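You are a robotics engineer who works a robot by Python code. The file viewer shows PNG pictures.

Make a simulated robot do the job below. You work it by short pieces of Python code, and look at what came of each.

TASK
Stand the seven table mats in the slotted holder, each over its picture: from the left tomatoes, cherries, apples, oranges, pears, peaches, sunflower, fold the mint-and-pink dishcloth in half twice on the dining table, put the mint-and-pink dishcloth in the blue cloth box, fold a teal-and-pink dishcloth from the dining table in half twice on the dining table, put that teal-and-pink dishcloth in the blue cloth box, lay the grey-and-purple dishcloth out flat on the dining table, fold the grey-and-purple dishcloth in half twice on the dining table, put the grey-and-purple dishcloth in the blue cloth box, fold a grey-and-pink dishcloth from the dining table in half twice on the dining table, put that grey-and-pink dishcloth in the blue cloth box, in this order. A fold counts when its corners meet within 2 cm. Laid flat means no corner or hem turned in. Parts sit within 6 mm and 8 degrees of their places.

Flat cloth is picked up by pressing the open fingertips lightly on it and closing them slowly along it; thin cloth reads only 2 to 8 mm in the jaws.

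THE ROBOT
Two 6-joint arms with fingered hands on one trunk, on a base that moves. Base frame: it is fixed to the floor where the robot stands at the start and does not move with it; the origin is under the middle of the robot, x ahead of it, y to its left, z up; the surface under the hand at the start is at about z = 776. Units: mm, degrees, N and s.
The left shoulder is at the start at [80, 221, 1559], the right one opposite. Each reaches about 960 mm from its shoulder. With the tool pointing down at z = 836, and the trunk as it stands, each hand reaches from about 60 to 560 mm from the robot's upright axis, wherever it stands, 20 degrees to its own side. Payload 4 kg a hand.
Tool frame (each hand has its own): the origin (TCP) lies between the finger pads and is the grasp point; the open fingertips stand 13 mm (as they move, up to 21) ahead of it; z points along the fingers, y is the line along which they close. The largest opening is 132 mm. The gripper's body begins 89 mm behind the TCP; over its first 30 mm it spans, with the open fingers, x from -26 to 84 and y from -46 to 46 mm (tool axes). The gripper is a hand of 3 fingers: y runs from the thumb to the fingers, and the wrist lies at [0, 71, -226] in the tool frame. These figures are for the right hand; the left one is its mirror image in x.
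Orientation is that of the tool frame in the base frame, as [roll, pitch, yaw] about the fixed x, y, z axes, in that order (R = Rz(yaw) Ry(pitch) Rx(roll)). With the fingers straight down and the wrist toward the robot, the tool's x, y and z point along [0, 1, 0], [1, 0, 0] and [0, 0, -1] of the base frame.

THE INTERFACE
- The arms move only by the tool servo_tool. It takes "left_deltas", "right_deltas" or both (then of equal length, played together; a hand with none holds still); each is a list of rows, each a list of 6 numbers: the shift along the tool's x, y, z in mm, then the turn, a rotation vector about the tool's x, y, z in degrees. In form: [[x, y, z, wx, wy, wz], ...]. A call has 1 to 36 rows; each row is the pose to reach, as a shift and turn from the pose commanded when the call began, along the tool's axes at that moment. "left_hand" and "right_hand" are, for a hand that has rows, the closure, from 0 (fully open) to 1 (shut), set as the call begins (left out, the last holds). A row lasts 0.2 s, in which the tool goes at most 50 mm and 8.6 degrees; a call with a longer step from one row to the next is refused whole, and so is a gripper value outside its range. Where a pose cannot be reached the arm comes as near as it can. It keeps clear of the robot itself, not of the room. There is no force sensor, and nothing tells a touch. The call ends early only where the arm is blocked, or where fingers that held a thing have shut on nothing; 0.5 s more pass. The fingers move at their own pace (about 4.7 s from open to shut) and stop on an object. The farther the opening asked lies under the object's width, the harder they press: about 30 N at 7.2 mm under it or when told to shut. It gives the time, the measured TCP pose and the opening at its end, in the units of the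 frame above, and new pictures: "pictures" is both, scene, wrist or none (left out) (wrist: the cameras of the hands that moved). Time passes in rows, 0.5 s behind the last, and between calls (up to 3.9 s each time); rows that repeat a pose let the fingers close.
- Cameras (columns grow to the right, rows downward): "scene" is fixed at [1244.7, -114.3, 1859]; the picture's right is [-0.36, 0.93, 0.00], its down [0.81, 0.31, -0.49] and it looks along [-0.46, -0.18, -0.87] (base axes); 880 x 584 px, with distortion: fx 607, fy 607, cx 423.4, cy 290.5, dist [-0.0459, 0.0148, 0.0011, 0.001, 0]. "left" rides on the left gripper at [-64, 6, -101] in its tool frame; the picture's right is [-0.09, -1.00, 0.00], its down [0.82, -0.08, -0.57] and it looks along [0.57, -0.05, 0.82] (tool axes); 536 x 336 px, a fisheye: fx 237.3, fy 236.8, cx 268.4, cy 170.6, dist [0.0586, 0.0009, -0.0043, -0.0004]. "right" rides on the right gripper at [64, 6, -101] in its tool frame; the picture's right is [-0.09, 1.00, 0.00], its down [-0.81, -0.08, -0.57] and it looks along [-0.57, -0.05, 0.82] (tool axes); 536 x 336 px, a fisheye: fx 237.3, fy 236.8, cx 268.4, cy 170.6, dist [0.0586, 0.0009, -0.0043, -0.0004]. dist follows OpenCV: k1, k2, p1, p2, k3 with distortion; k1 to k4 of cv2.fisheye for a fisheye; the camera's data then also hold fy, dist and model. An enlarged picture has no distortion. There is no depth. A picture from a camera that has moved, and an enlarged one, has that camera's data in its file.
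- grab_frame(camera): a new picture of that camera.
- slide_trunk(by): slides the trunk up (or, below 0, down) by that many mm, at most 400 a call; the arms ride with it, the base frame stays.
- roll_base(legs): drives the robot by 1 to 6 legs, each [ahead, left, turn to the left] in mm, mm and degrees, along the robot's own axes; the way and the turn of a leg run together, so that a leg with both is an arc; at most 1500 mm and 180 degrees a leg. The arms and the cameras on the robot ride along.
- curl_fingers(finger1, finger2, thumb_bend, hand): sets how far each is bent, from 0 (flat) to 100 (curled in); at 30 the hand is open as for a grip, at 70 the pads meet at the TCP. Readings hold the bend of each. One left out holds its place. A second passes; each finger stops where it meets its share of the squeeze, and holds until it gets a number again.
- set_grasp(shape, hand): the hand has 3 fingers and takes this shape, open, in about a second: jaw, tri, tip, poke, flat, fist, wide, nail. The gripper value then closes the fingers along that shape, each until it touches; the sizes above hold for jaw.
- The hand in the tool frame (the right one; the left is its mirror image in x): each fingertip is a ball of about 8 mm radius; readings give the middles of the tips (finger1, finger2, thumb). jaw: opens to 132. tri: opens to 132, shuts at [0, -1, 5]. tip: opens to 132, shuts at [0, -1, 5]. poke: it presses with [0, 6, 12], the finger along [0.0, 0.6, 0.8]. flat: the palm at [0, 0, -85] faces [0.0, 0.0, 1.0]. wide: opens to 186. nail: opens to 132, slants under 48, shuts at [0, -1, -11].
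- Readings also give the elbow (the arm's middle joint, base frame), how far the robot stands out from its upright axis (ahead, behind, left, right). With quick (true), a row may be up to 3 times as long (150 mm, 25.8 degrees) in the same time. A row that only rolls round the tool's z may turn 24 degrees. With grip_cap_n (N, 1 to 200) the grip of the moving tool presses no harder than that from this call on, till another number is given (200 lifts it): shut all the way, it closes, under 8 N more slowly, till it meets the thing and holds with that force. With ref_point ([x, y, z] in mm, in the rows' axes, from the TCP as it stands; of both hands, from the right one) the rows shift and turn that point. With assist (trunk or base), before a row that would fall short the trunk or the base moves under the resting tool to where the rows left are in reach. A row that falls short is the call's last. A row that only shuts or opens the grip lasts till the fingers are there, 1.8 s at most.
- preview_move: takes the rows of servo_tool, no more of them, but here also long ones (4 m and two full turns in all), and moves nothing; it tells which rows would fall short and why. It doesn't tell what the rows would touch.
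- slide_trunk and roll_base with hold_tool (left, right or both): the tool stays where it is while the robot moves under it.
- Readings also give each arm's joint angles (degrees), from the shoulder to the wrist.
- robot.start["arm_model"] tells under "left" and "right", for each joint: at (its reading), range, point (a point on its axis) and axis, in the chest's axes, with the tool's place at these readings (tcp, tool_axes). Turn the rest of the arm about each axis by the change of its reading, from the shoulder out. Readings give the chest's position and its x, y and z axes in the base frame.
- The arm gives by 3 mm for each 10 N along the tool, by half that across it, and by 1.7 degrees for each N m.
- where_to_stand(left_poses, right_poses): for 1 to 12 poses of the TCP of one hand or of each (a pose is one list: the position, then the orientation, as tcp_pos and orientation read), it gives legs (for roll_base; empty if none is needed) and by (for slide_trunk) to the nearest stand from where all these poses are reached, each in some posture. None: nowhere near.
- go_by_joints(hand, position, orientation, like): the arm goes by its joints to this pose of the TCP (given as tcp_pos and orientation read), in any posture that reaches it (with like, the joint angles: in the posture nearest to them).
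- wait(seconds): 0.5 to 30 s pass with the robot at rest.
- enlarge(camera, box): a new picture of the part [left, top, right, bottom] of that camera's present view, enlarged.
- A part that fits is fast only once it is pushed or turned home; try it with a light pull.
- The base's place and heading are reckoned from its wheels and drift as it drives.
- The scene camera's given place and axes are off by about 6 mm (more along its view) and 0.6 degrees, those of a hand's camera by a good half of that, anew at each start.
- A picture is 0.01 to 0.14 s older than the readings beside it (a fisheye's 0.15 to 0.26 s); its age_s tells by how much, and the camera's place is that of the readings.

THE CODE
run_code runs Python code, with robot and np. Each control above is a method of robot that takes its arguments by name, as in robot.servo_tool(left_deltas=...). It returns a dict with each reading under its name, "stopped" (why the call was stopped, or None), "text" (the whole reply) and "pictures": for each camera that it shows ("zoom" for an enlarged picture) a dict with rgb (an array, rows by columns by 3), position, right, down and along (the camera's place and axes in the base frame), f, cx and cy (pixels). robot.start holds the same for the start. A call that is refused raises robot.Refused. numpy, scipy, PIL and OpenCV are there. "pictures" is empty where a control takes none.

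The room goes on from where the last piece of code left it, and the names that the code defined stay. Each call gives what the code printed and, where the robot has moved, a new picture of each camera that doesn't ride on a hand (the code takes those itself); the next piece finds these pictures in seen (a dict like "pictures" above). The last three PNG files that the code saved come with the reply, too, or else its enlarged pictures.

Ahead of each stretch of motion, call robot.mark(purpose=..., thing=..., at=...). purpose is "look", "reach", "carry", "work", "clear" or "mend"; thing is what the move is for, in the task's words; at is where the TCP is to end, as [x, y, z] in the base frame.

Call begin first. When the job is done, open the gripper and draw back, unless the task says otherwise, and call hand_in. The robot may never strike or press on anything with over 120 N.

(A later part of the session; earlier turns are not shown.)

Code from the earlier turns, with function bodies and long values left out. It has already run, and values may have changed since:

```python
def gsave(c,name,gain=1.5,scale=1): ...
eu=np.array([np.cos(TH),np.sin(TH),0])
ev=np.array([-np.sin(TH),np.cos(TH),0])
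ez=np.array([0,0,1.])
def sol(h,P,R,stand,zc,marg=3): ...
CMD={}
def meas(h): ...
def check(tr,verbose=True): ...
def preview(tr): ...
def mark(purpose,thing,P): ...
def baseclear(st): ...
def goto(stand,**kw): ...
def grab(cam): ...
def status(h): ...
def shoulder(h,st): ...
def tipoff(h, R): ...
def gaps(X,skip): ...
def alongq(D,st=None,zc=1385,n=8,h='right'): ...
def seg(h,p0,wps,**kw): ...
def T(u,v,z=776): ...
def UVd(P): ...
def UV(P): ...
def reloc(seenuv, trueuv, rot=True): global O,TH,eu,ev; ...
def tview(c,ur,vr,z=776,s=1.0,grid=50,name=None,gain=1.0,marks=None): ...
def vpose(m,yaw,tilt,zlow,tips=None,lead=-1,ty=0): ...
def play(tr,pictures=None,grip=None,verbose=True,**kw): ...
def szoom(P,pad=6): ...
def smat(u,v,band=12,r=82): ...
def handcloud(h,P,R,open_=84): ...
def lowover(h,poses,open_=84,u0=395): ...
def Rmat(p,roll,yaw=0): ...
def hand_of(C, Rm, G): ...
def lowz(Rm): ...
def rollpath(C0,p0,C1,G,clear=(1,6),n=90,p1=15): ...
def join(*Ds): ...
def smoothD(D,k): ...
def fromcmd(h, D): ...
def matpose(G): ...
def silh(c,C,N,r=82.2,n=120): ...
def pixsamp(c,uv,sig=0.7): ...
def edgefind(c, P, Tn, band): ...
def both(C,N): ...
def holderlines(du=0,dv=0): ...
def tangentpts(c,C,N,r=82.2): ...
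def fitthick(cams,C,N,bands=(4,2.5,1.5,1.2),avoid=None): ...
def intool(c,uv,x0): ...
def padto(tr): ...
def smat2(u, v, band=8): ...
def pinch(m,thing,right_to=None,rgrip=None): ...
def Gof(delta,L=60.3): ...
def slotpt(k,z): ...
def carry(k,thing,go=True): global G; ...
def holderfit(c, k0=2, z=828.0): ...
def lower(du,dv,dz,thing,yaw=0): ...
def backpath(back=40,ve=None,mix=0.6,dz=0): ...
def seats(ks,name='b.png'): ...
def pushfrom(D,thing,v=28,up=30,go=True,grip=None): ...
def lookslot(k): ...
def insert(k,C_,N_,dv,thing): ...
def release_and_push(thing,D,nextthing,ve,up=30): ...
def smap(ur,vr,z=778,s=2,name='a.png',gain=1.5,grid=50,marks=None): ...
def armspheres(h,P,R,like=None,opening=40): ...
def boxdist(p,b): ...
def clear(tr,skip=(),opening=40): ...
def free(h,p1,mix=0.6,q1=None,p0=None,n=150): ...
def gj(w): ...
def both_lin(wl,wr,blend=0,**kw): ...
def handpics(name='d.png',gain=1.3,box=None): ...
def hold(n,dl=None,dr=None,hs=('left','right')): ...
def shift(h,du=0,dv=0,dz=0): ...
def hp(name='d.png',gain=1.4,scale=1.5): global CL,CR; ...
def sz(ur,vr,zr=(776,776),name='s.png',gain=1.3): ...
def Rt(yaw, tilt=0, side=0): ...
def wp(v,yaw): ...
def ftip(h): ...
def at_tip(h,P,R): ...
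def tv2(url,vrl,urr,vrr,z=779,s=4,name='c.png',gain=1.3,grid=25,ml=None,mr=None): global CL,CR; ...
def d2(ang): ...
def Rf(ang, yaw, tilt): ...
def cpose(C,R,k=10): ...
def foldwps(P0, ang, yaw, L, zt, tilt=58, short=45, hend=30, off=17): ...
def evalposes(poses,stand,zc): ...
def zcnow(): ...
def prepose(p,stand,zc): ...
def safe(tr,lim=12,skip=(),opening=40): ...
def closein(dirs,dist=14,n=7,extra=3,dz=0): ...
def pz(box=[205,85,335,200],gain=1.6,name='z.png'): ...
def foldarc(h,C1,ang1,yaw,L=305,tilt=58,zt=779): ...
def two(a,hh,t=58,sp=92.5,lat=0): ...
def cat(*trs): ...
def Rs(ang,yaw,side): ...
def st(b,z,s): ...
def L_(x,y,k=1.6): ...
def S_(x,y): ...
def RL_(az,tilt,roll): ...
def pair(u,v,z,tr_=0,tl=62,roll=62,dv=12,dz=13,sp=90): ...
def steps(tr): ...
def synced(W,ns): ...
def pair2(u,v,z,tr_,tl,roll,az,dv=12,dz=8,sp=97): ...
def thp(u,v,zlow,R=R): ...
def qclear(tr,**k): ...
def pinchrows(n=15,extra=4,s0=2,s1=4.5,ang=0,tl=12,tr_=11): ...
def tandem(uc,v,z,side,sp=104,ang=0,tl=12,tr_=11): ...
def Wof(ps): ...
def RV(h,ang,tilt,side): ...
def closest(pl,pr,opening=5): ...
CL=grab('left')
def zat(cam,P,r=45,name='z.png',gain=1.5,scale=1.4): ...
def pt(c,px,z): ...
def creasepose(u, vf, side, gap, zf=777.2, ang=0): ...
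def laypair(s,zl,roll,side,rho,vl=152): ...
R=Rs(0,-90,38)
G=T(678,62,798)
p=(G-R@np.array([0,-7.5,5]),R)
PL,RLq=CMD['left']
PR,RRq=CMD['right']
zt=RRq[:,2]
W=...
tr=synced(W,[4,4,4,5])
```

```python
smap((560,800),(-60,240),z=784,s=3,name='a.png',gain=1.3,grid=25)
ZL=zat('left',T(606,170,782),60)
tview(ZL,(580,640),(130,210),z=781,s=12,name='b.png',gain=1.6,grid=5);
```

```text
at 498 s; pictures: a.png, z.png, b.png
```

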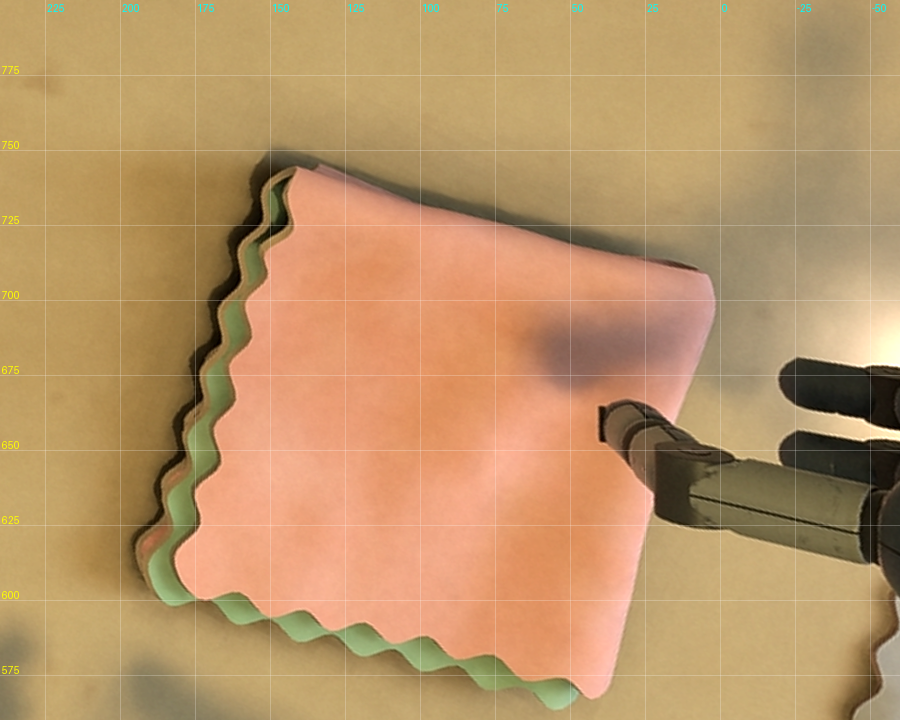

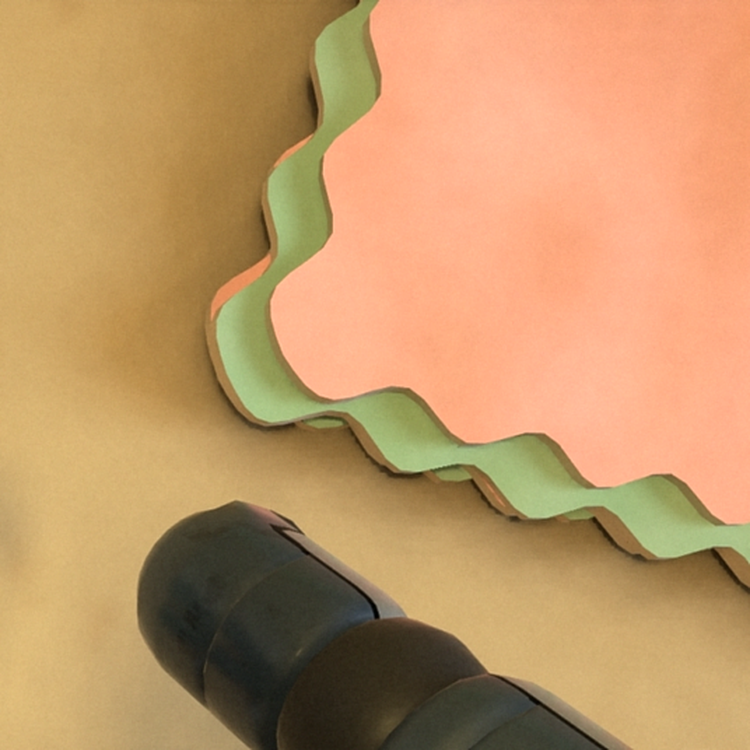

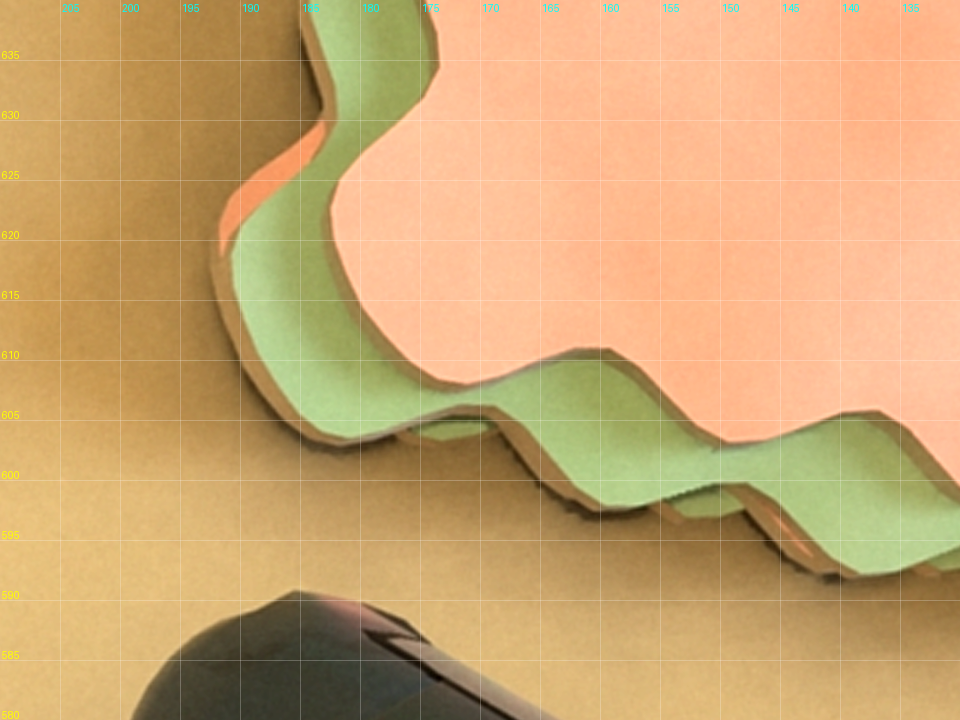

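```python
CR=grab('right'); tview(CR,(540,760),(-40,220),z=785,s=3,name='b.png',gain=1.3,grid=25)
smap((780,1220),(-330,220),z=782,s=2.2,name='a.png',gain=1.4,grid=50)
boxp=[('right',T(916,-300,900),Rs(0,-90,20)),('right',T(916,-420,880),Rs(0,-90,10)),('right',T(916,-535,805),Rs(0,-90,-10)),('right',T(916,-520,900),Rs(0,-90,-10)),('right',T(916,-230,960),Rs(0,-90,0))]
tealp=[('right',T(1050,-210,795),Rt(-90,8)),('left',T(1030,20,800),Rt(90,8))]
for st_ in ((267,-60,0),(310,-70,0),(350,-70,0),(385,-70,0),(340,-70,10),(350,-70,-10)):
    for zc in (1370,1320):
        print(st_,zc,round(baseclear(np.array(st_,float))),evalposes(boxp,st_,zc),evalposes(tealp,st_,zc))
```

```text
(267, -60, 0) 1370 91 (6, 299, 106, [('r', 915, -534, 805)]) (1000000000, 1000000000, 1000000000, [('r', 1049, -209, 795), ('l', 1030, 20, 800)])
(267, -60, 0) 1320 91 (0, 312, 100, []) (1000000000, 1000000000, 1000000000, [('r', 1049, -209, 795), ('l', 1030, 20, 800)])
(310, -70, 0) 1370 64 (0, 265, 100, []) (14, 333, 71, [('r', 1049, -209, 795)])
(310, -70, 0) 1320 64 (2, 283, 108, [('r', 915, -419, 880), ('r', 915, -519, 900), ('r', 915, -230, 960)]) (18, 319, 79, [])
(350, -70, 0) 1370 53 (1, 235, 106, [('r', 915, -419, 880), ('r', 915, -519, 900)]) (25, 282, 78, [])
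(350, -70, 0) 1320 53 (2, 291, 113, [('r', 916, -299, 900), ('r', 915, -419, 880), ('r', 915, -519, 900), ('r', 915, -230, 960)]) (30, 278, 85, [])
(385, -70, 0) 1370 50 (1, 211, 110, [('r', 915, -419, 880), ('r', 915, -519, 900), ('r', 915, -230, 960)]) (33, 246, 81, [])
(385, -70, 0) 1320 50 (1000000000, 1000000000, 1000000000, [('r', 916, -299, 900), ('r', 915, -419, 880), ('r', 915, -534, 805), ('r', 915, -519, 900), ('r', 915, -230, 960)]) (26, 245, 87, [])
(340, -70, 10) 1370 76 (6, 277, 109, [('r', 916, -299, 900), ('r', 915, -419, 880), ('r', 915, -519, 900), ('r', 915, -230, 960)]) (4, 288, 67, [])
(340, -70, 10) 1320 76 (1000000000, 1000000000, 1000000000, [('r', 916, -299, 900), ('r', 915, -419, 880), ('r', 915, -534, 805), ('r', 915, -519, 900), ('r', 915, -230, 960)]) (23, 284, 78, [])
(350, -70, -10) 1370 37 (0, 252, 101, []) (33, 253, 82, [('r', 1049, -209, 795)])
(350, -70, -10) 1320 37 (3, 272, 109, [('r', 915, -419, 880), ('r', 915, -519, 900), ('r', 915, -230, 960)]) (18, 253, 79, [])
at 498 s; pictures: b.png, a.png
```

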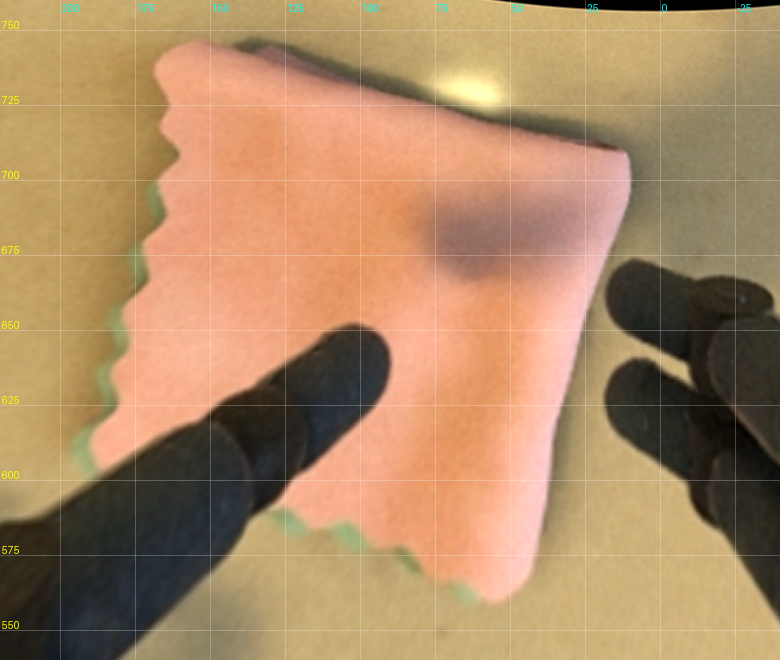

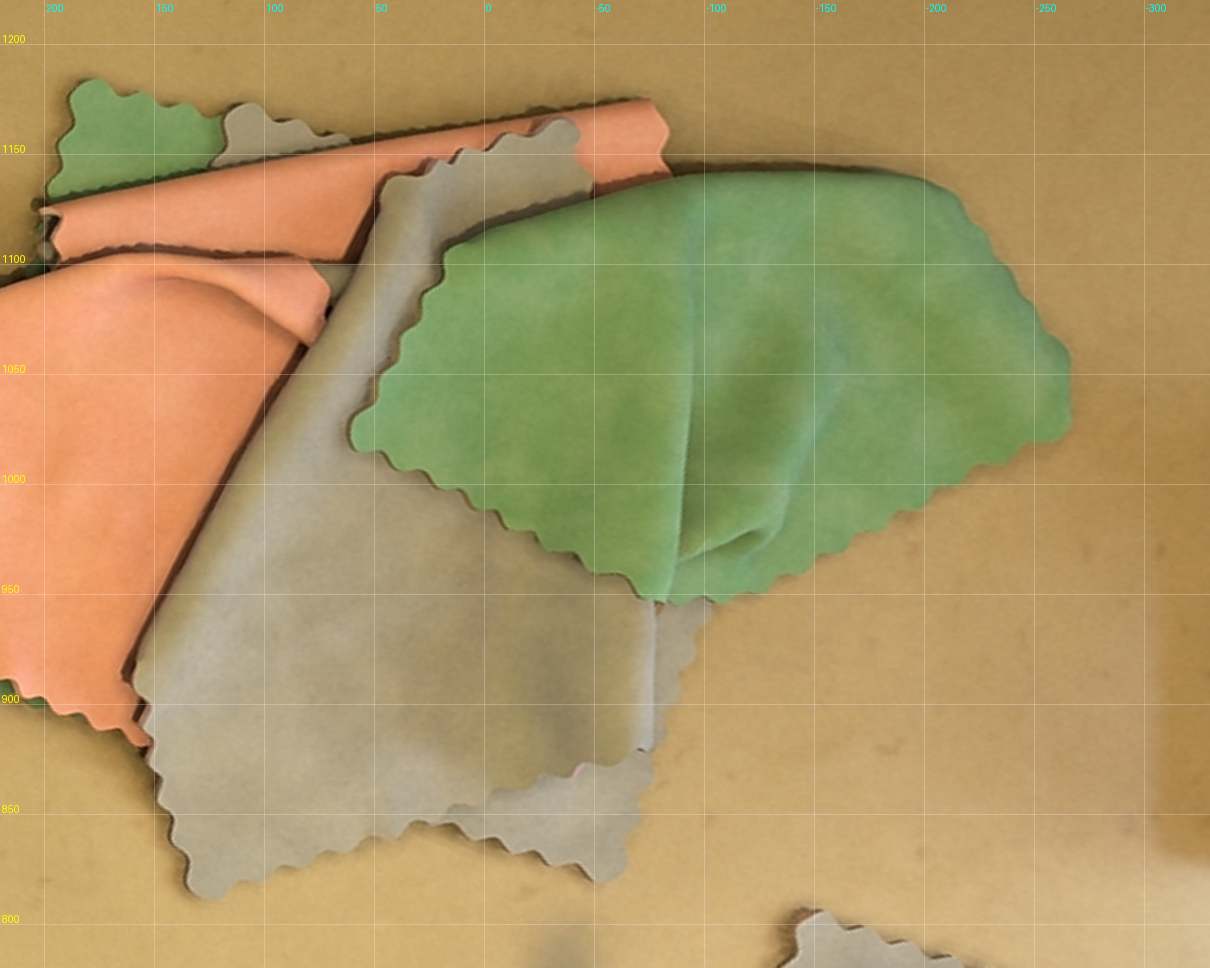

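```python
def boxpath(zf=779,tl=6,uc=916,vend=-536):
    return [(T(uc,-310,930),Rt(-90,tl+6,8)),(T(uc,-392,900),Rt(-90,tl+4,12)),(T(uc,-450,860),Rt(-90,tl+2,8)),(T(uc,-490,zf+36),Rt(-90,tl,0)),(T(uc,vend,zf+22),Rt(-90,tl,-10))]
boxp=[('right',*p) for p in boxpath()]+[('right',T(916,-520,900),Rt(-90,14,-8))]
res=[]
for u in (290,310,330,350,370,390):
  for hd_ in (-10,0,8):
    for zc in (1370,1400,1430):
        st_=(u,-70,hd_); b=baseclear(np.array(st_,float))
        if b<40: continue
        e=evalposes(boxp,st_,zc); e2=evalposes(tealp,st_,zc)
        if not e[3]: res.append((e[0],st_,zc,round(b),e2[0],len(e2[3])))
for r_ in sorted(res,reverse=True)[:25]: print(r_)
```

```text
(11, (330, -70, -10), 1430, 45, 25, 1)
(10, (310, -70, -10), 1400, 54, 26, 1)
(10, (290, -70, -10), 1370, 65, 25, 1)
(9, (330, -70, -10), 1400, 45, 34, 1)
(9, (310, -70, 0), 1430, 64, 1000000000, 2)
(8, (310, -70, -10), 1370, 54, 34, 1)
(8, (290, -70, 8), 1430, 85, 1000000000, 2)
(8, (290, -70, 0), 1400, 71, 1000000000, 2)
(7, (330, -70, 0), 1430, 57, 1000000000, 2)
(7, (290, -70, 0), 1430, 71, 1000000000, 2)
(6, (350, -70, 0), 1430, 53, 15, 1)
(6, (330, -70, -10), 1370, 45, 34, 1)
(6, (310, -70, 8), 1430, 80, 1000000000, 2)
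(6, (310, -70, 0), 1400, 64, 1000000000, 2)
(5, (330, -70, 0), 1400, 57, 15, 1)
(5, (290, -70, 8), 1400, 85, 1000000000, 2)
(5, (290, -70, 0), 1370, 71, 1000000000, 2)
(4, (370, -70, 0), 1430, 51, 15, 0)
(4, (330, -70, 8), 1430, 76, 7, 1)
(4, (310, -70, 0), 1370, 64, 14, 1)
(3, (390, -70, 0), 1430, 50, 25, 0)
(3, (350, -70, 8), 1430, 71, 21, 1)
(3, (350, -70, 0), 1400, 53, 15, 0)
(3, (310, -70, 8), 1400, 80, 7, 1)
(2, (330, -70, 0), 1370, 57, 14, 0)
at 498 s; pictures: none, as the robot has not moved
```

```python
def boxpath(zf=779,tl=6,uc=916,vend=-536):
    return [(T(uc,-310,925),Rt(-90,tl+10,8)),(T(uc,-392,898),Rt(-90,tl+10,10)),(T(uc,-450,860),Rt(-90,tl+6,6)),(T(uc,-490,zf+36),Rt(-90,tl+2,0)),(T(uc,vend,zf+22),Rt(-90,tl,-10))]
SB=(320,-70,0)
for p in boxpath()+[(T(916,-520,900),Rt(-90,18,-8)),(T(1045,-215,797),Rt(-90,12,0)),(T(900,-150,1100),Rt(-90,50,0))]:
    print(UV(p[0]),sol('right',*p,SB,zcnow(),marg=0))
ang=-13.7
def creasepose(C,ang,side,gap,zf=777.2,clear_=13):
    # C: point (u,v) on the crease's outer edge; the cloth lies to its left
    R=Rs(ang,-90,side); f=np.array([0,gap/2-0.5,5.0])
    return (T(C[0],C[1],zf+8)-clear_*d2(ang+90)-R@f,R)
p=creasepose((640,27),ang,6.5,60); print(UV(p[0]))
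```

```text
[ 916. -310.  925.] [  14.7   17.6   96.3   52.9 -105.6   87.2]
[ 916. -392.  898.] [  24.5   21.1   85.8   54.9 -109.2   76.3]
[ 916. -450.  860.] [  28.1   25.5   74.4   48.2 -109.    69.6]
[ 916. -490.  815.] [  28.9   29.2   62.9   39.5 -104.2   64. ]
[ 916. -536.  801.] [ 29.1  31.   59.2  29.4 -99.7  61.9]
[ 916. -520.  900.] [  30.9   24.    85.1   38.5 -108.    66.6]
[1045. -215.  797.] [ -0.4  40.3  40.2  42.3 -73.4  76. ]
[ 900. -150. 1100.] [-11.7   8.3 131.9  31.  -85.8  96.2]
[643.7  42.3 793.5]
at 498 s; pictures: none, as the robot has not moved
```

```python
def creaseclose(ang,gap0=60,dz=6.4,zf=777.2,n=14):
    rows=[]
    for i in range(n):
        g=max(24,gap0-2.7*(i+1)); sd=np.degrees(np.arcsin(dz/g))
        R=Rs(ang,-90,sd); f=np.array([0,g/2-1,5.0]); P=CMD['right'][0].copy(); P[2]=zf+8-(R@f)[2]
        rows.append((P,R))
    return {'right':rows}
p=creasepose((637,29),ang,6.5,60)
tr=synced({'right':[(p[0]+22*ez,p[1]),p]},[4,3]); print(safe(tr,opening=44))
mark('reach','mint-and-pink dishcloth',p[0])
play(tr); status('right')
play(creaseclose(ang),grip={'right':1},grip_cap_n=7); status('right')
```

```text
clear: {'col left': 37, 'mats left': 53, 'table right': 33}
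True
right at [640.9  44.4 794.3] err [0.2 0.1 0.8] ang [ 0.2  0.1 -0.1] w 44.4 t 500.0
right tips [[12.7, 30.0, 6.3], [-12.2, 29.5, 5.7], [0.6, -31.3, 3.8]] low z [776.6 777.2 785.2] bend [56.0, 56.0, 56.0]
right at [641.   44.6 792.8] err [ 0.2  0.3 -0.2] ang [0.1 0.2 0. ] w 7.2 t 503.3
right tips [[11.9, -0.1, 4.8], [-12.5, 2.0, 4.7], [-0.2, -22.3, 4.0]] low z [780.2 779.7 785.9] bend [73.0, 72.0, 62.0]
at 503 s; pictures: scene
```

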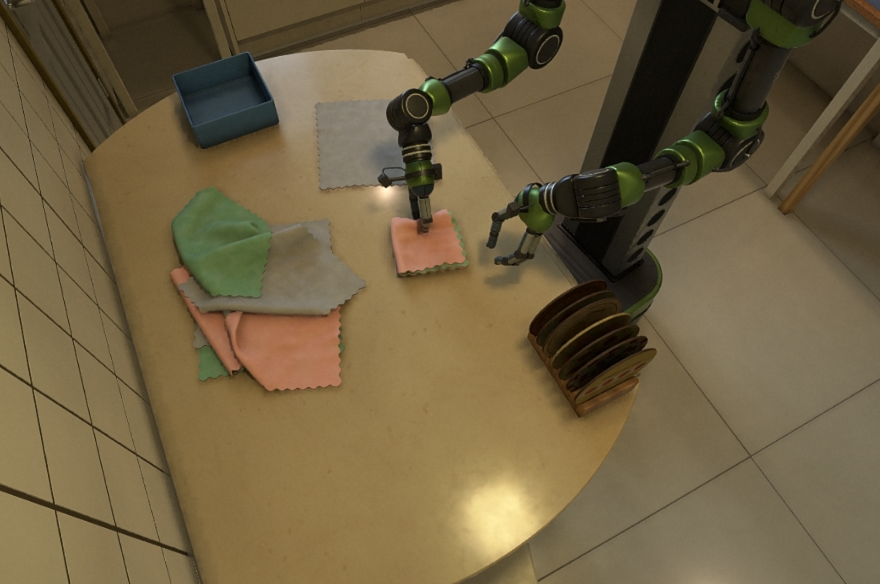

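```python
z=zat('right',meas('right')[0],90,gain=1.4,scale=1.3)
PR,RRq=CMD['right']
pre=prepose(boxpath()[0],SB,zcnow()); print(UV(pre[0]))
W={'right':[(PR+14*ez,RRq),(T(665,10,885),Rf(-6,-90,6)),(pre[0]+10*ez,pre[1])]}
tr=synced(W,[2,5,6]); print(safe(tr,opening=8)); check(tr)
```

```text
[ 735.5 -117.7  925. ]
clear: {'col left': 37, 'mats left': 53, 'table right': 28}
True
right 13 rows; q end [  15.2   17.7   98.    53.4 -106.9   88.5] min [  -7.3    2.6   92.8   35.3 -106.9   88.5] max [ 15.2  17.7 105.2  53.4 -72.1 117.9] maxstep 6.5 elbow/wrist end [ 369.  -184.5 1025.5  690.7 -226.  1140.4] low z [998.1 993.5]
at 503 s; pictures: z.png
```

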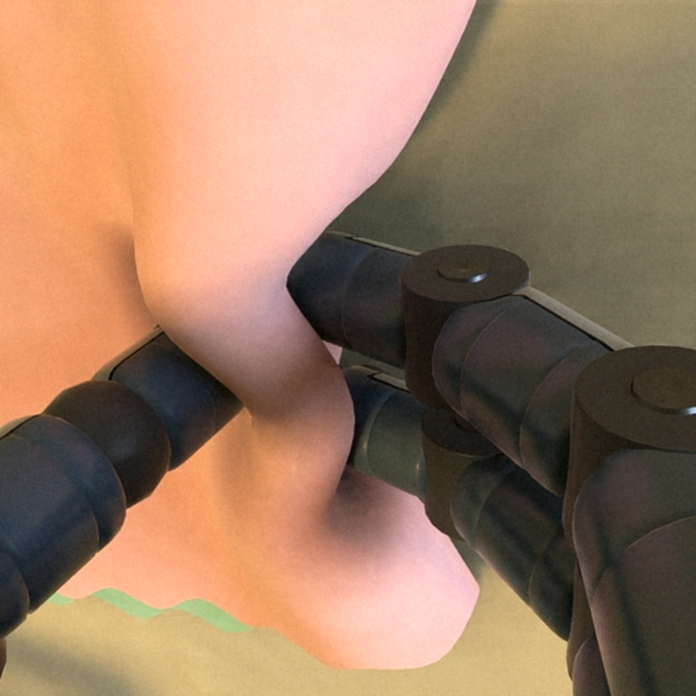

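```python
W={'right':[(PR+14*ez,RRq),(T(665,30,895),Rf(-6,-90,6)),(pre[0]+10*ez,pre[1])]}
tr=synced(W,[2,5,6])
mark('carry','mint-and-pink dishcloth',T(916,-536,801))
play(tr,grip={'right':1},grip_cap_n=12); status('right')
r=goto(SB)
print(UV(meas('right')[0]),UV(meas('left')[0]),zcnow())
```

```text
right at [ 735.3 -117.7  934.3] err [-0.2 -0.  -0.7] ang [-0.1  0.1  0.2] w 7.4 t 506.5
right tips [[11.9, -0.1, 4.8], [-12.9, 0.2, 4.0], [0.0, -21.2, 3.3]] low z [925.  918.9 925. ] bend [73.0, 73.0, 62.0]
stand [319.4 -69.9   0.5] stopped None t 509.1
[ 915.2 -310.   934.6] [792.1  51.  865.1] 1370.4
at 509 s; pictures: scene
```

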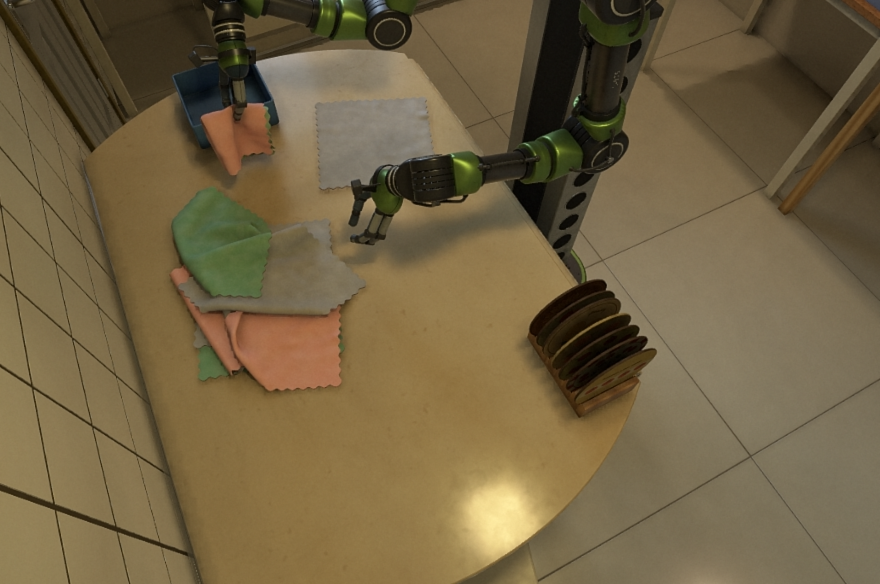

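```python
hp()
tview(CR,(770,1070),(-650,-330),z=848,s=3,name='b.png',gain=1.5,grid=25)
smap((770,1070),(-650,-330),z=848,s=3,name='a.png',gain=1.8,grid=25);
```

```text
at 510 s; pictures: d.png, b.png, a.png
```

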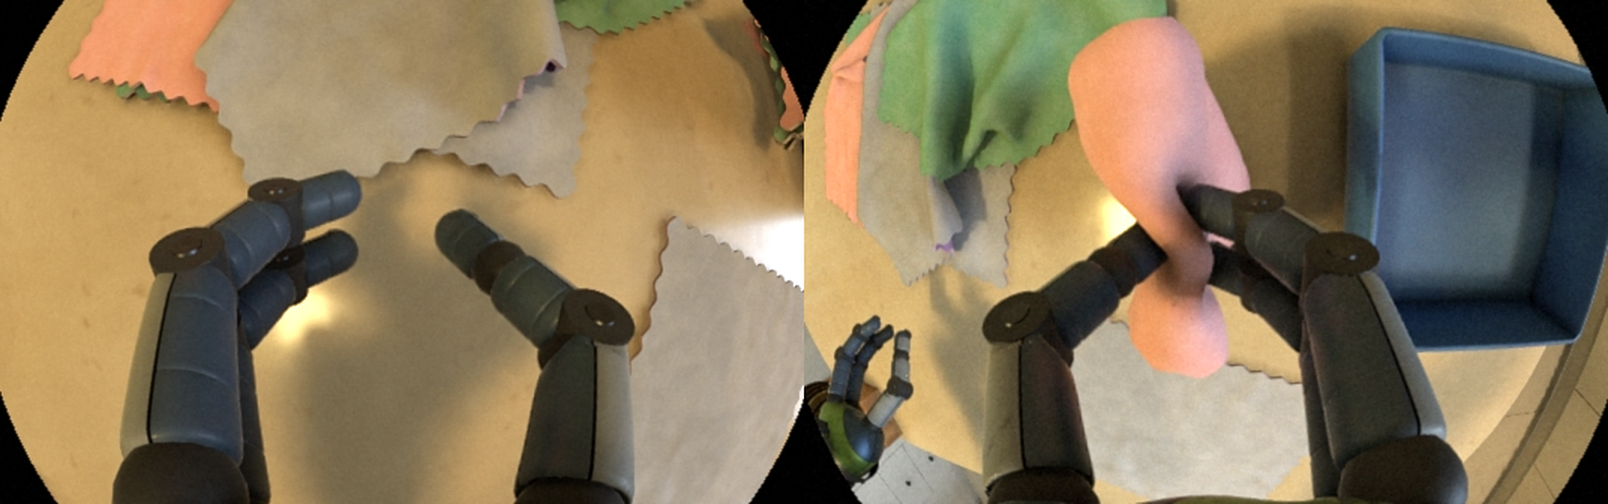

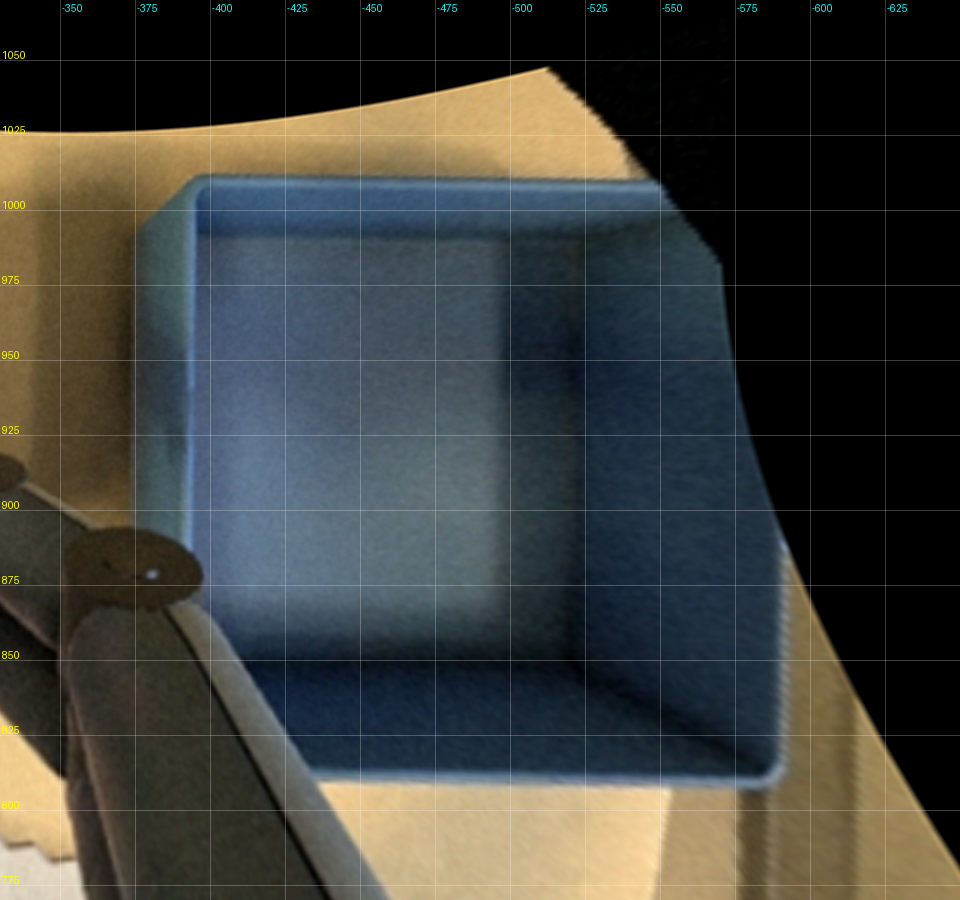

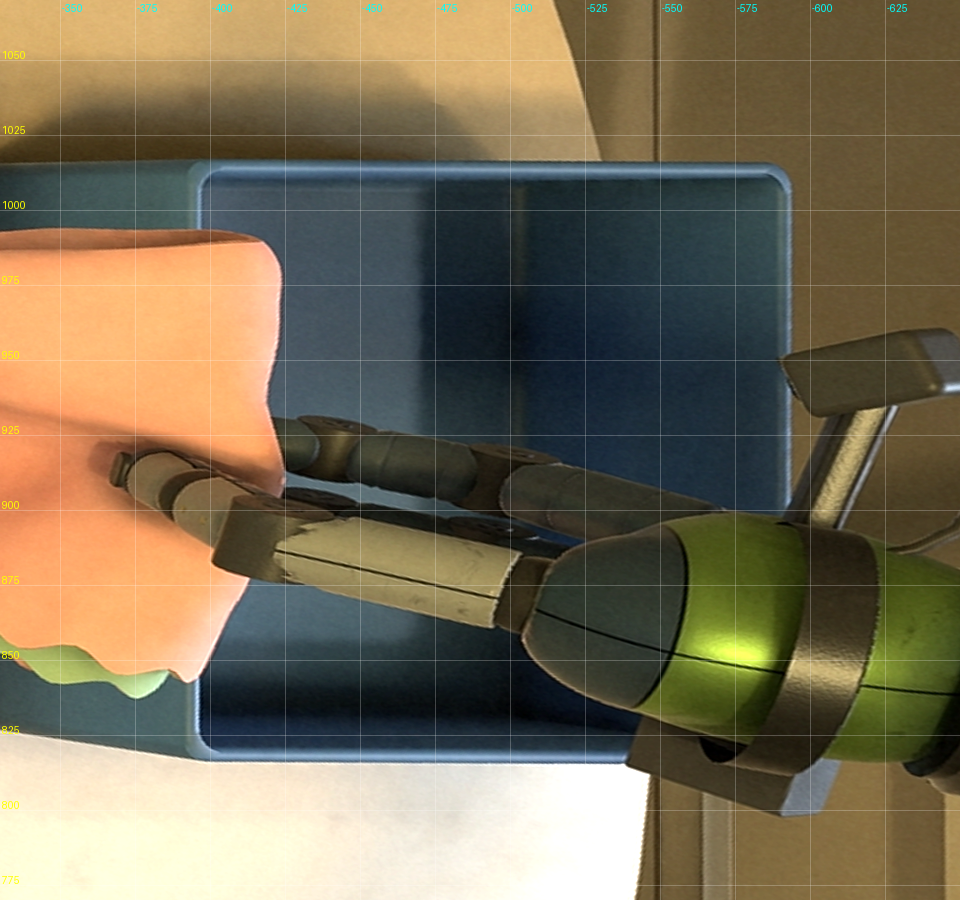

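```python
tview(CL,(740,960),(-200,200),z=779,s=3,name='b.png',gain=1.3,grid=25)
smap((740,960),(-200,200),z=779,s=3,name='a.png',gain=1.3,grid=25);
```

```text
at 510 s; pictures: b.png, a.png
```

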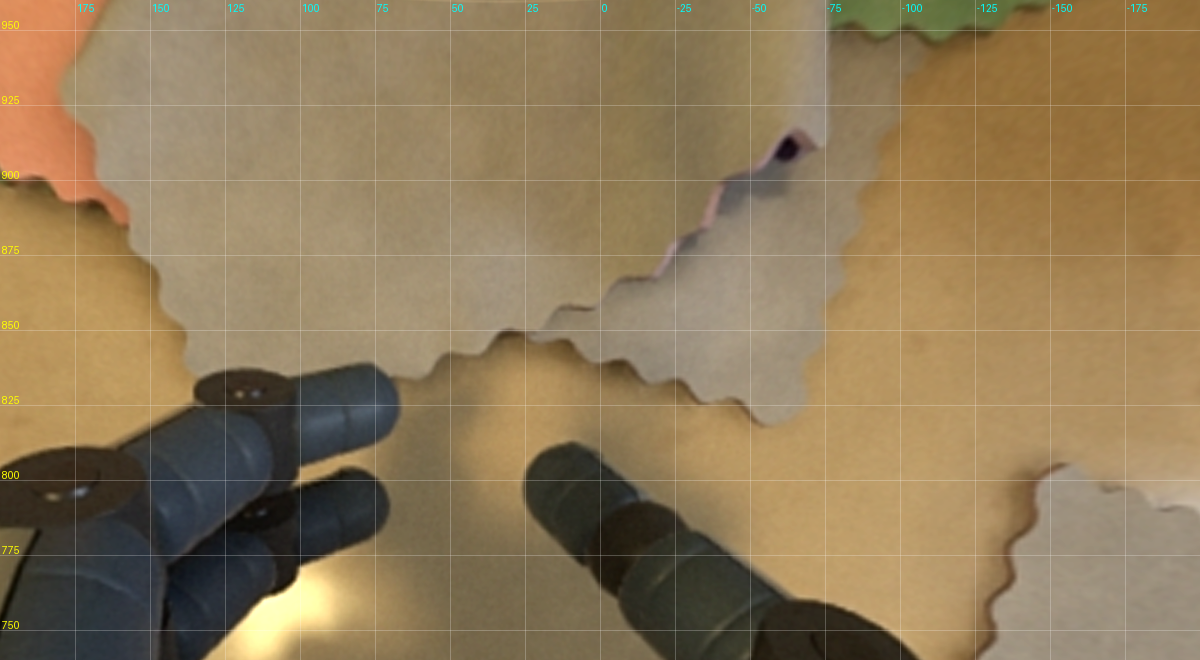

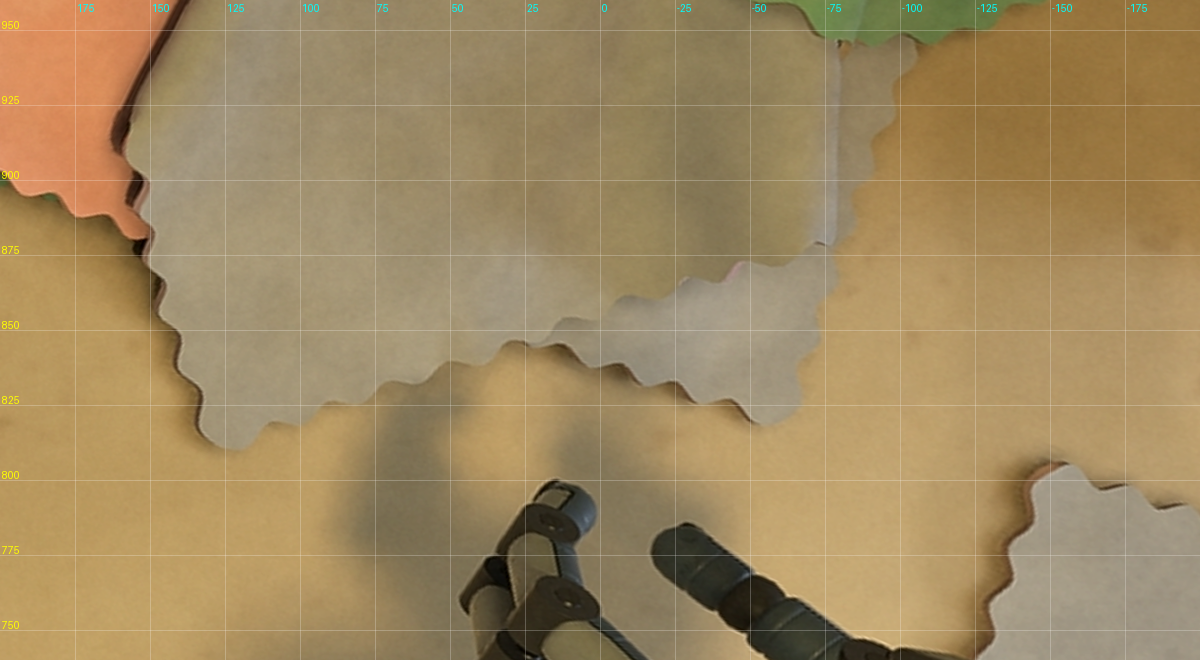

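```python
def boxpath(zf=779.5,tl=6,uc=908,vend=-542):
    return [(T(uc,-310,925),Rt(-90,tl+10,8)),(T(uc,-385,900),Rt(-90,tl+9,10)),(T(uc,-448,866),Rt(-90,tl+5,6)),(T(uc,-492,max(zf+42,822)),Rt(-90,tl+2,0)),(T(uc,vend,zf+28),Rt(-90,tl,-10))]
W={'right':boxpath()[1:]}
tr=synced(W,[4,4,4,5]); print(safe(tr,opening=8)); check(tr); preview(tr)
```

```text
clear: {'col left': 37, 'box right': -20, 'table right': 51}
False
right 17 rows; q end [  30.5   29.5   62.8   29.5 -102.    61.9] min [  16.2   17.4   62.8   29.5 -111.3   61.9] max [  30.5   29.5   97.6   55.4 -102.    87.4] maxstep 3.4 elbow/wrist end [ 587.1 -399.1 1063.8  883.6 -572.  1040.6] low z [1024.8 1039.9]
every row is in reach
right fingertips at the last pose, as now bent (base frame): [[308.0, -1021.0, 804.0], [291.0, -1004.0, 802.0], [314.0, -997.0, 801.0]]
at 510 s; pictures: scene
```

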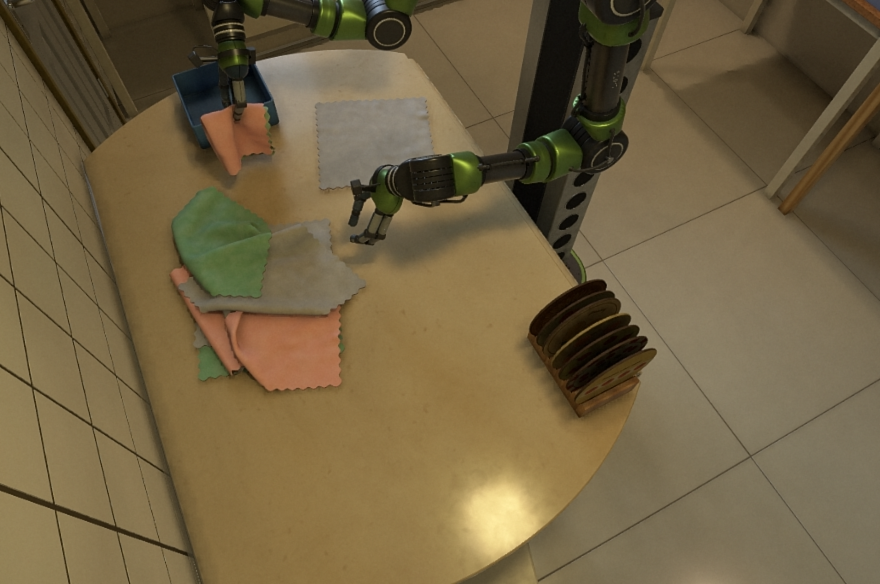

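```python
def boxpath(zf=779.5,tl=6,uc=908,vend=-542):
    return [(T(uc,-310,925),Rt(-90,tl+10,8)),(T(uc-2,-400,916),Rt(-90,tl+12,7)),(T(uc-1,-456,868),Rt(-90,tl+6,4)),(T(uc,-494,max(zf+42,822)),Rt(-90,tl+2,-2)),(T(uc,vend,zf+28),Rt(-90,tl,-10))]
W={'right':boxpath()[1:]}
tr=synced(W,[4,4,4,5]); ok=check(tr)
if ok:
    mark('carry','mint-and-pink dishcloth',W['right'][-1][0])
    play(tr); status('right')
```

```text
right 17 rows; q end [  30.5   29.5   62.8   29.5 -102.    61.9] min [  16.4   17.3   62.8   29.5 -111.2   61.9] max [  30.5   29.5   98.3   54.2 -102.    87.3] maxstep 4.5 elbow/wrist end [ 587.1 -399.1 1063.8  883.6 -572.  1040.6] low z [1024.5 1040.4]
right at [ 908.1 -542.6  807.7] err [ 0.1 -0.6  0.2] ang [ 0.   0.  -0.1] w 7.2 t 513.9
right tips [[11.9, -0.1, 4.8], [-11.1, 0.8, 4.2], [0.3, -20.5, 3.1]] low z [796.2 794.6 792.2] bend [73.0, 73.0, 62.0]
at 514 s; pictures: scene
```

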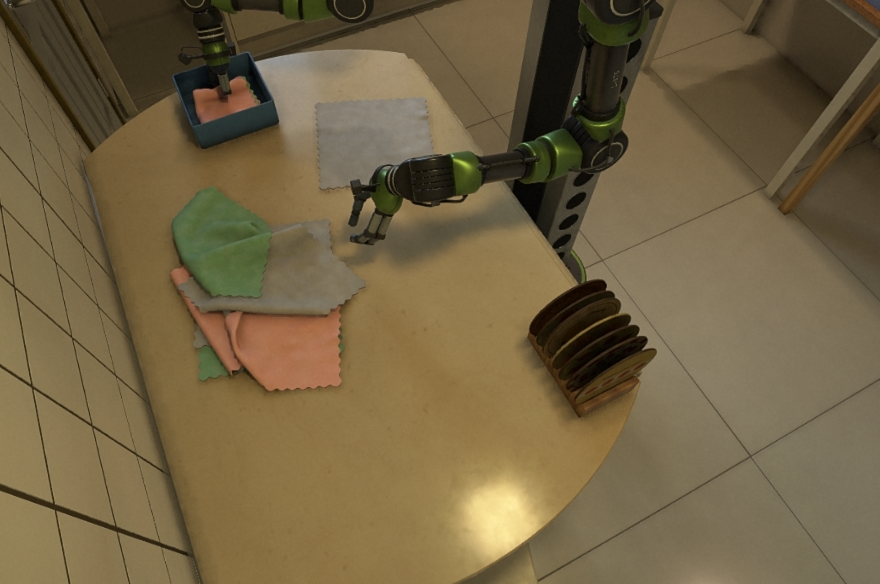

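```python
CR=grab('right'); gsave(CR,'d.png',1.8,2)
sz((810,1020),(-595,-390),(776,850),name='s.png',gain=1.8);
```

```text
at 514 s; pictures: d.png, s.png
```

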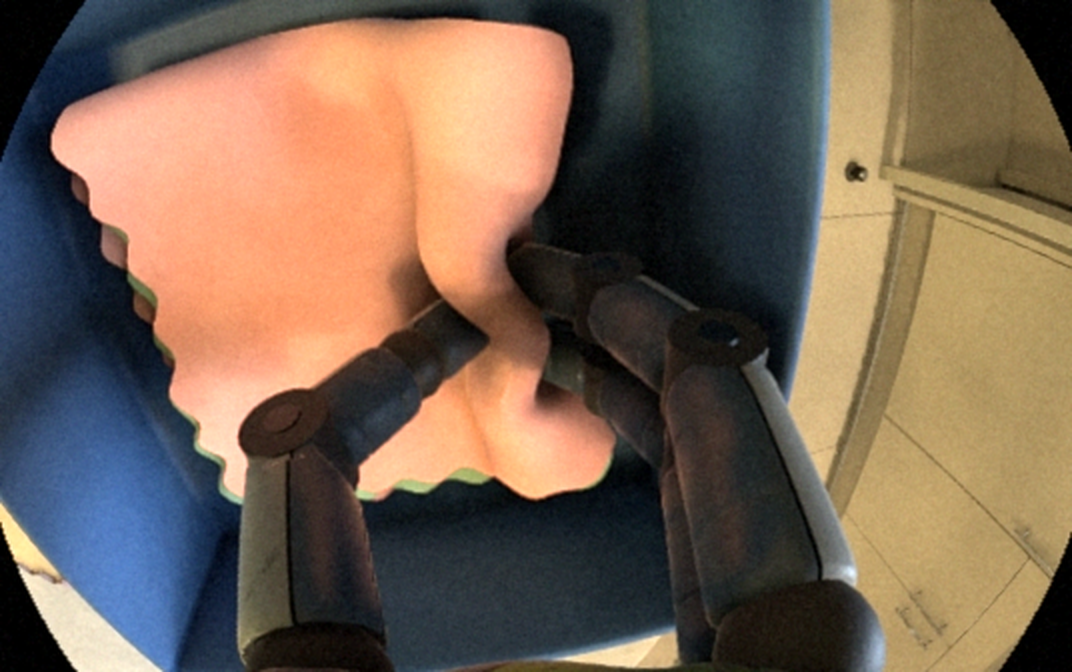

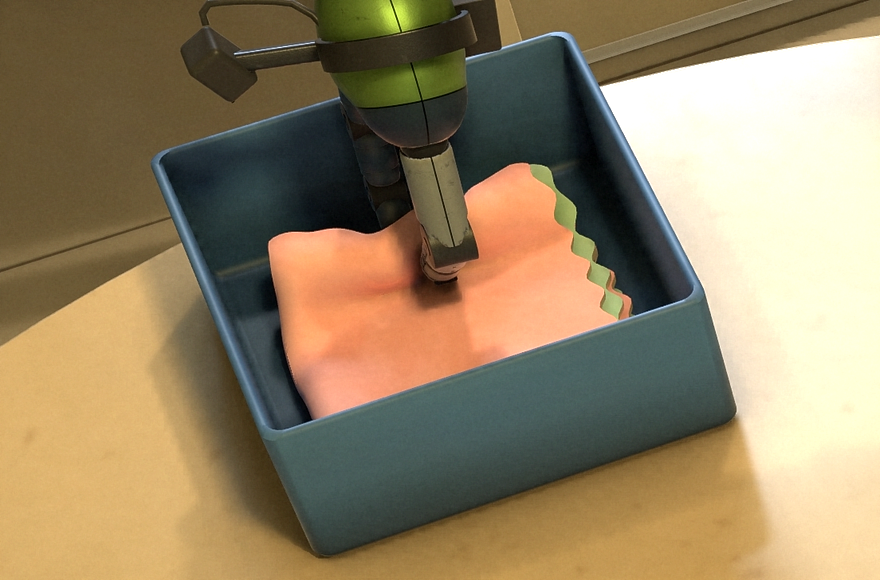

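```python
PR,RRq=CMD['right']
W={'right':[(PR+10*ev+10*ez,RRq),(PR+18*ev+50*ez,Rt(-90,10,-10)),(T(908,-490,905),Rt(-90,20,-6))]}
tr=synced(W,[4,3,3]); ok=check(tr)
if ok:
    mark('clear','mint-and-pink dishcloth',W['right'][-1][0])
    play(tr,grip={'right':gj(34)},grip_cap_n=7); status('right')
```

```text
right 10 rows; q end [  30.1   19.9   91.7   41.5 -108.5   68.7] min [  29.5   19.9   63.3   29.5 -108.6   62.1] max [  30.4   29.3   91.7   41.5 -102.2   68.7] maxstep 6.0 elbow/wrist end [ 541.1 -371.3 1031.3  828.8 -536.4 1122.7] low z [1031.3 1040.8]
right at [ 908.6 -490.5  904.7] err [ 0.6 -0.5 -0.3] ang [ 0.1 -0.2  0.1] w 34.3 t 516.3
right tips [[12.3, 24.9, 4.9], [-11.8, 25.4, 4.6], [0.5, -25.8, 4.3]] low z [898.7 890.9 889.3] bend [60.0, 60.0, 60.0]
at 516 s; pictures: scene
```

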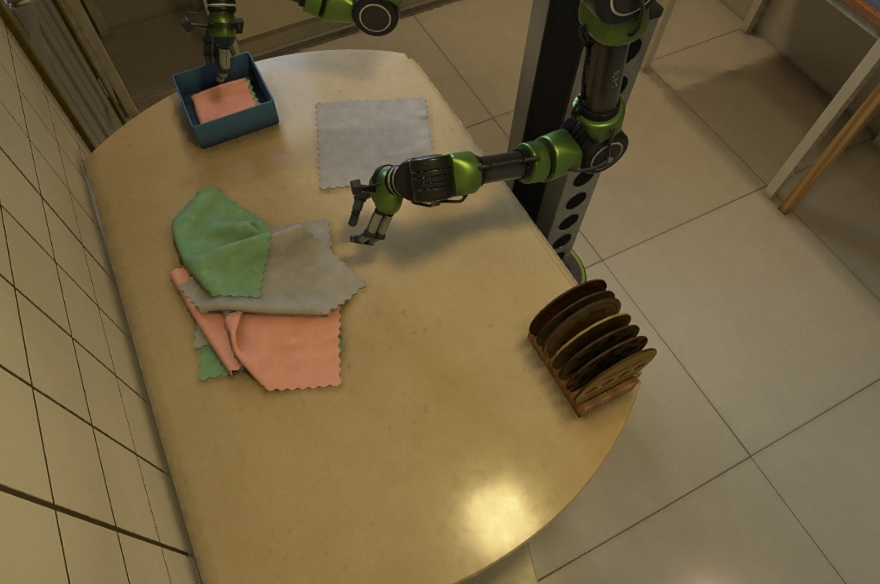

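```python
CR=grab('right'); tview(CR,(790,1030),(-610,-370),z=786,s=3.5,name='b.png',gain=1.7,grid=25)
Z=zat('right',T(835,-415,785),40,gain=1.9,scale=1.3)
sz((810,1020),(-595,-390),(776,850),name='s.png',gain=1.8);
```

```text
at 516 s; pictures: b.png, z.png, s.png
```

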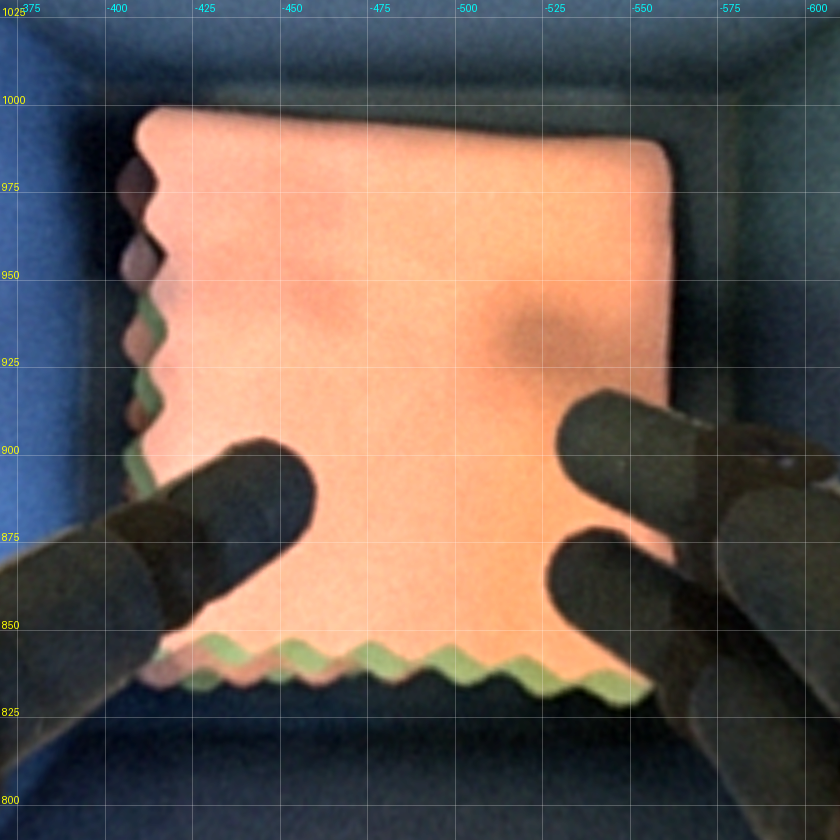

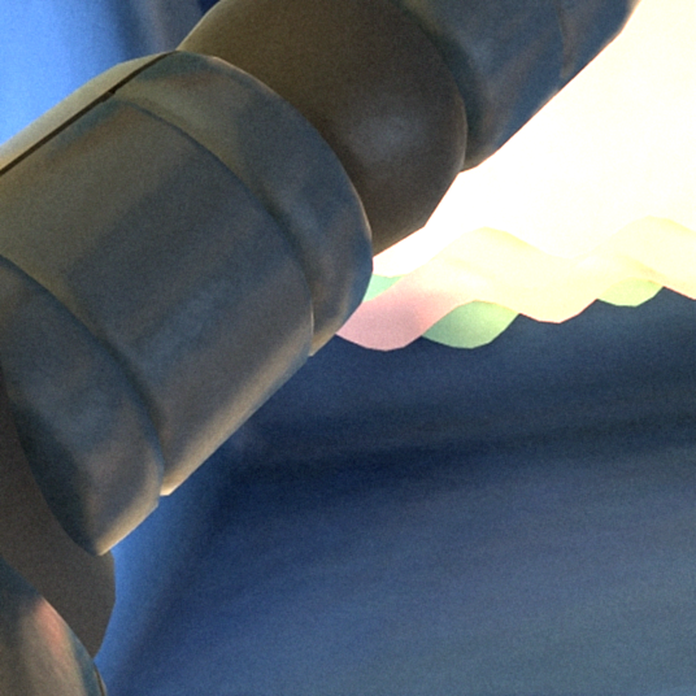

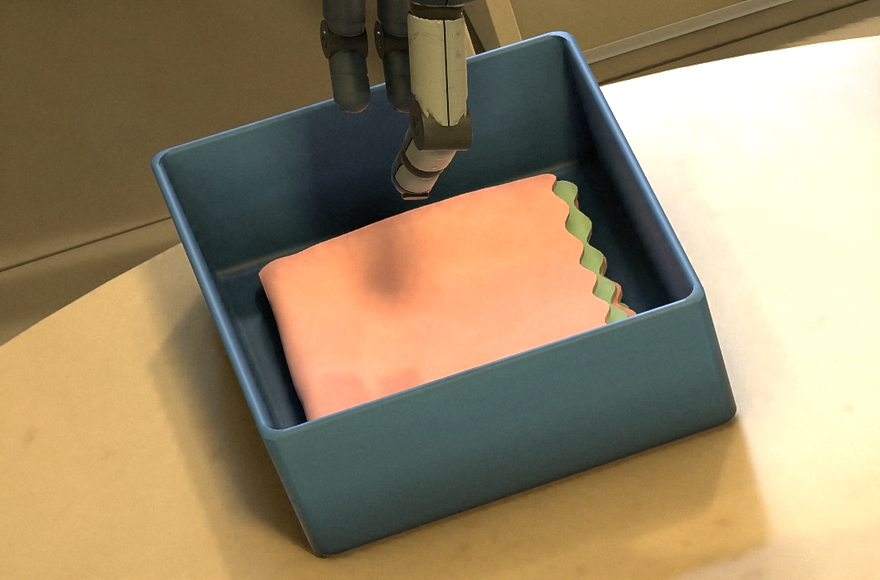

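```python
cs=sz((930,1160),(-280,70),(776,800),name='s.png',gain=1.5)
Z=zat('right',T(1040,-200,790),70,gain=1.5,scale=1.7,name='z.png')
Z2=zat('left',T(980,-100,790),80,gain=1.5,scale=1.7,name='z2.png')
```

```text
at 516 s; pictures: s.png, z.png, z2.png
```

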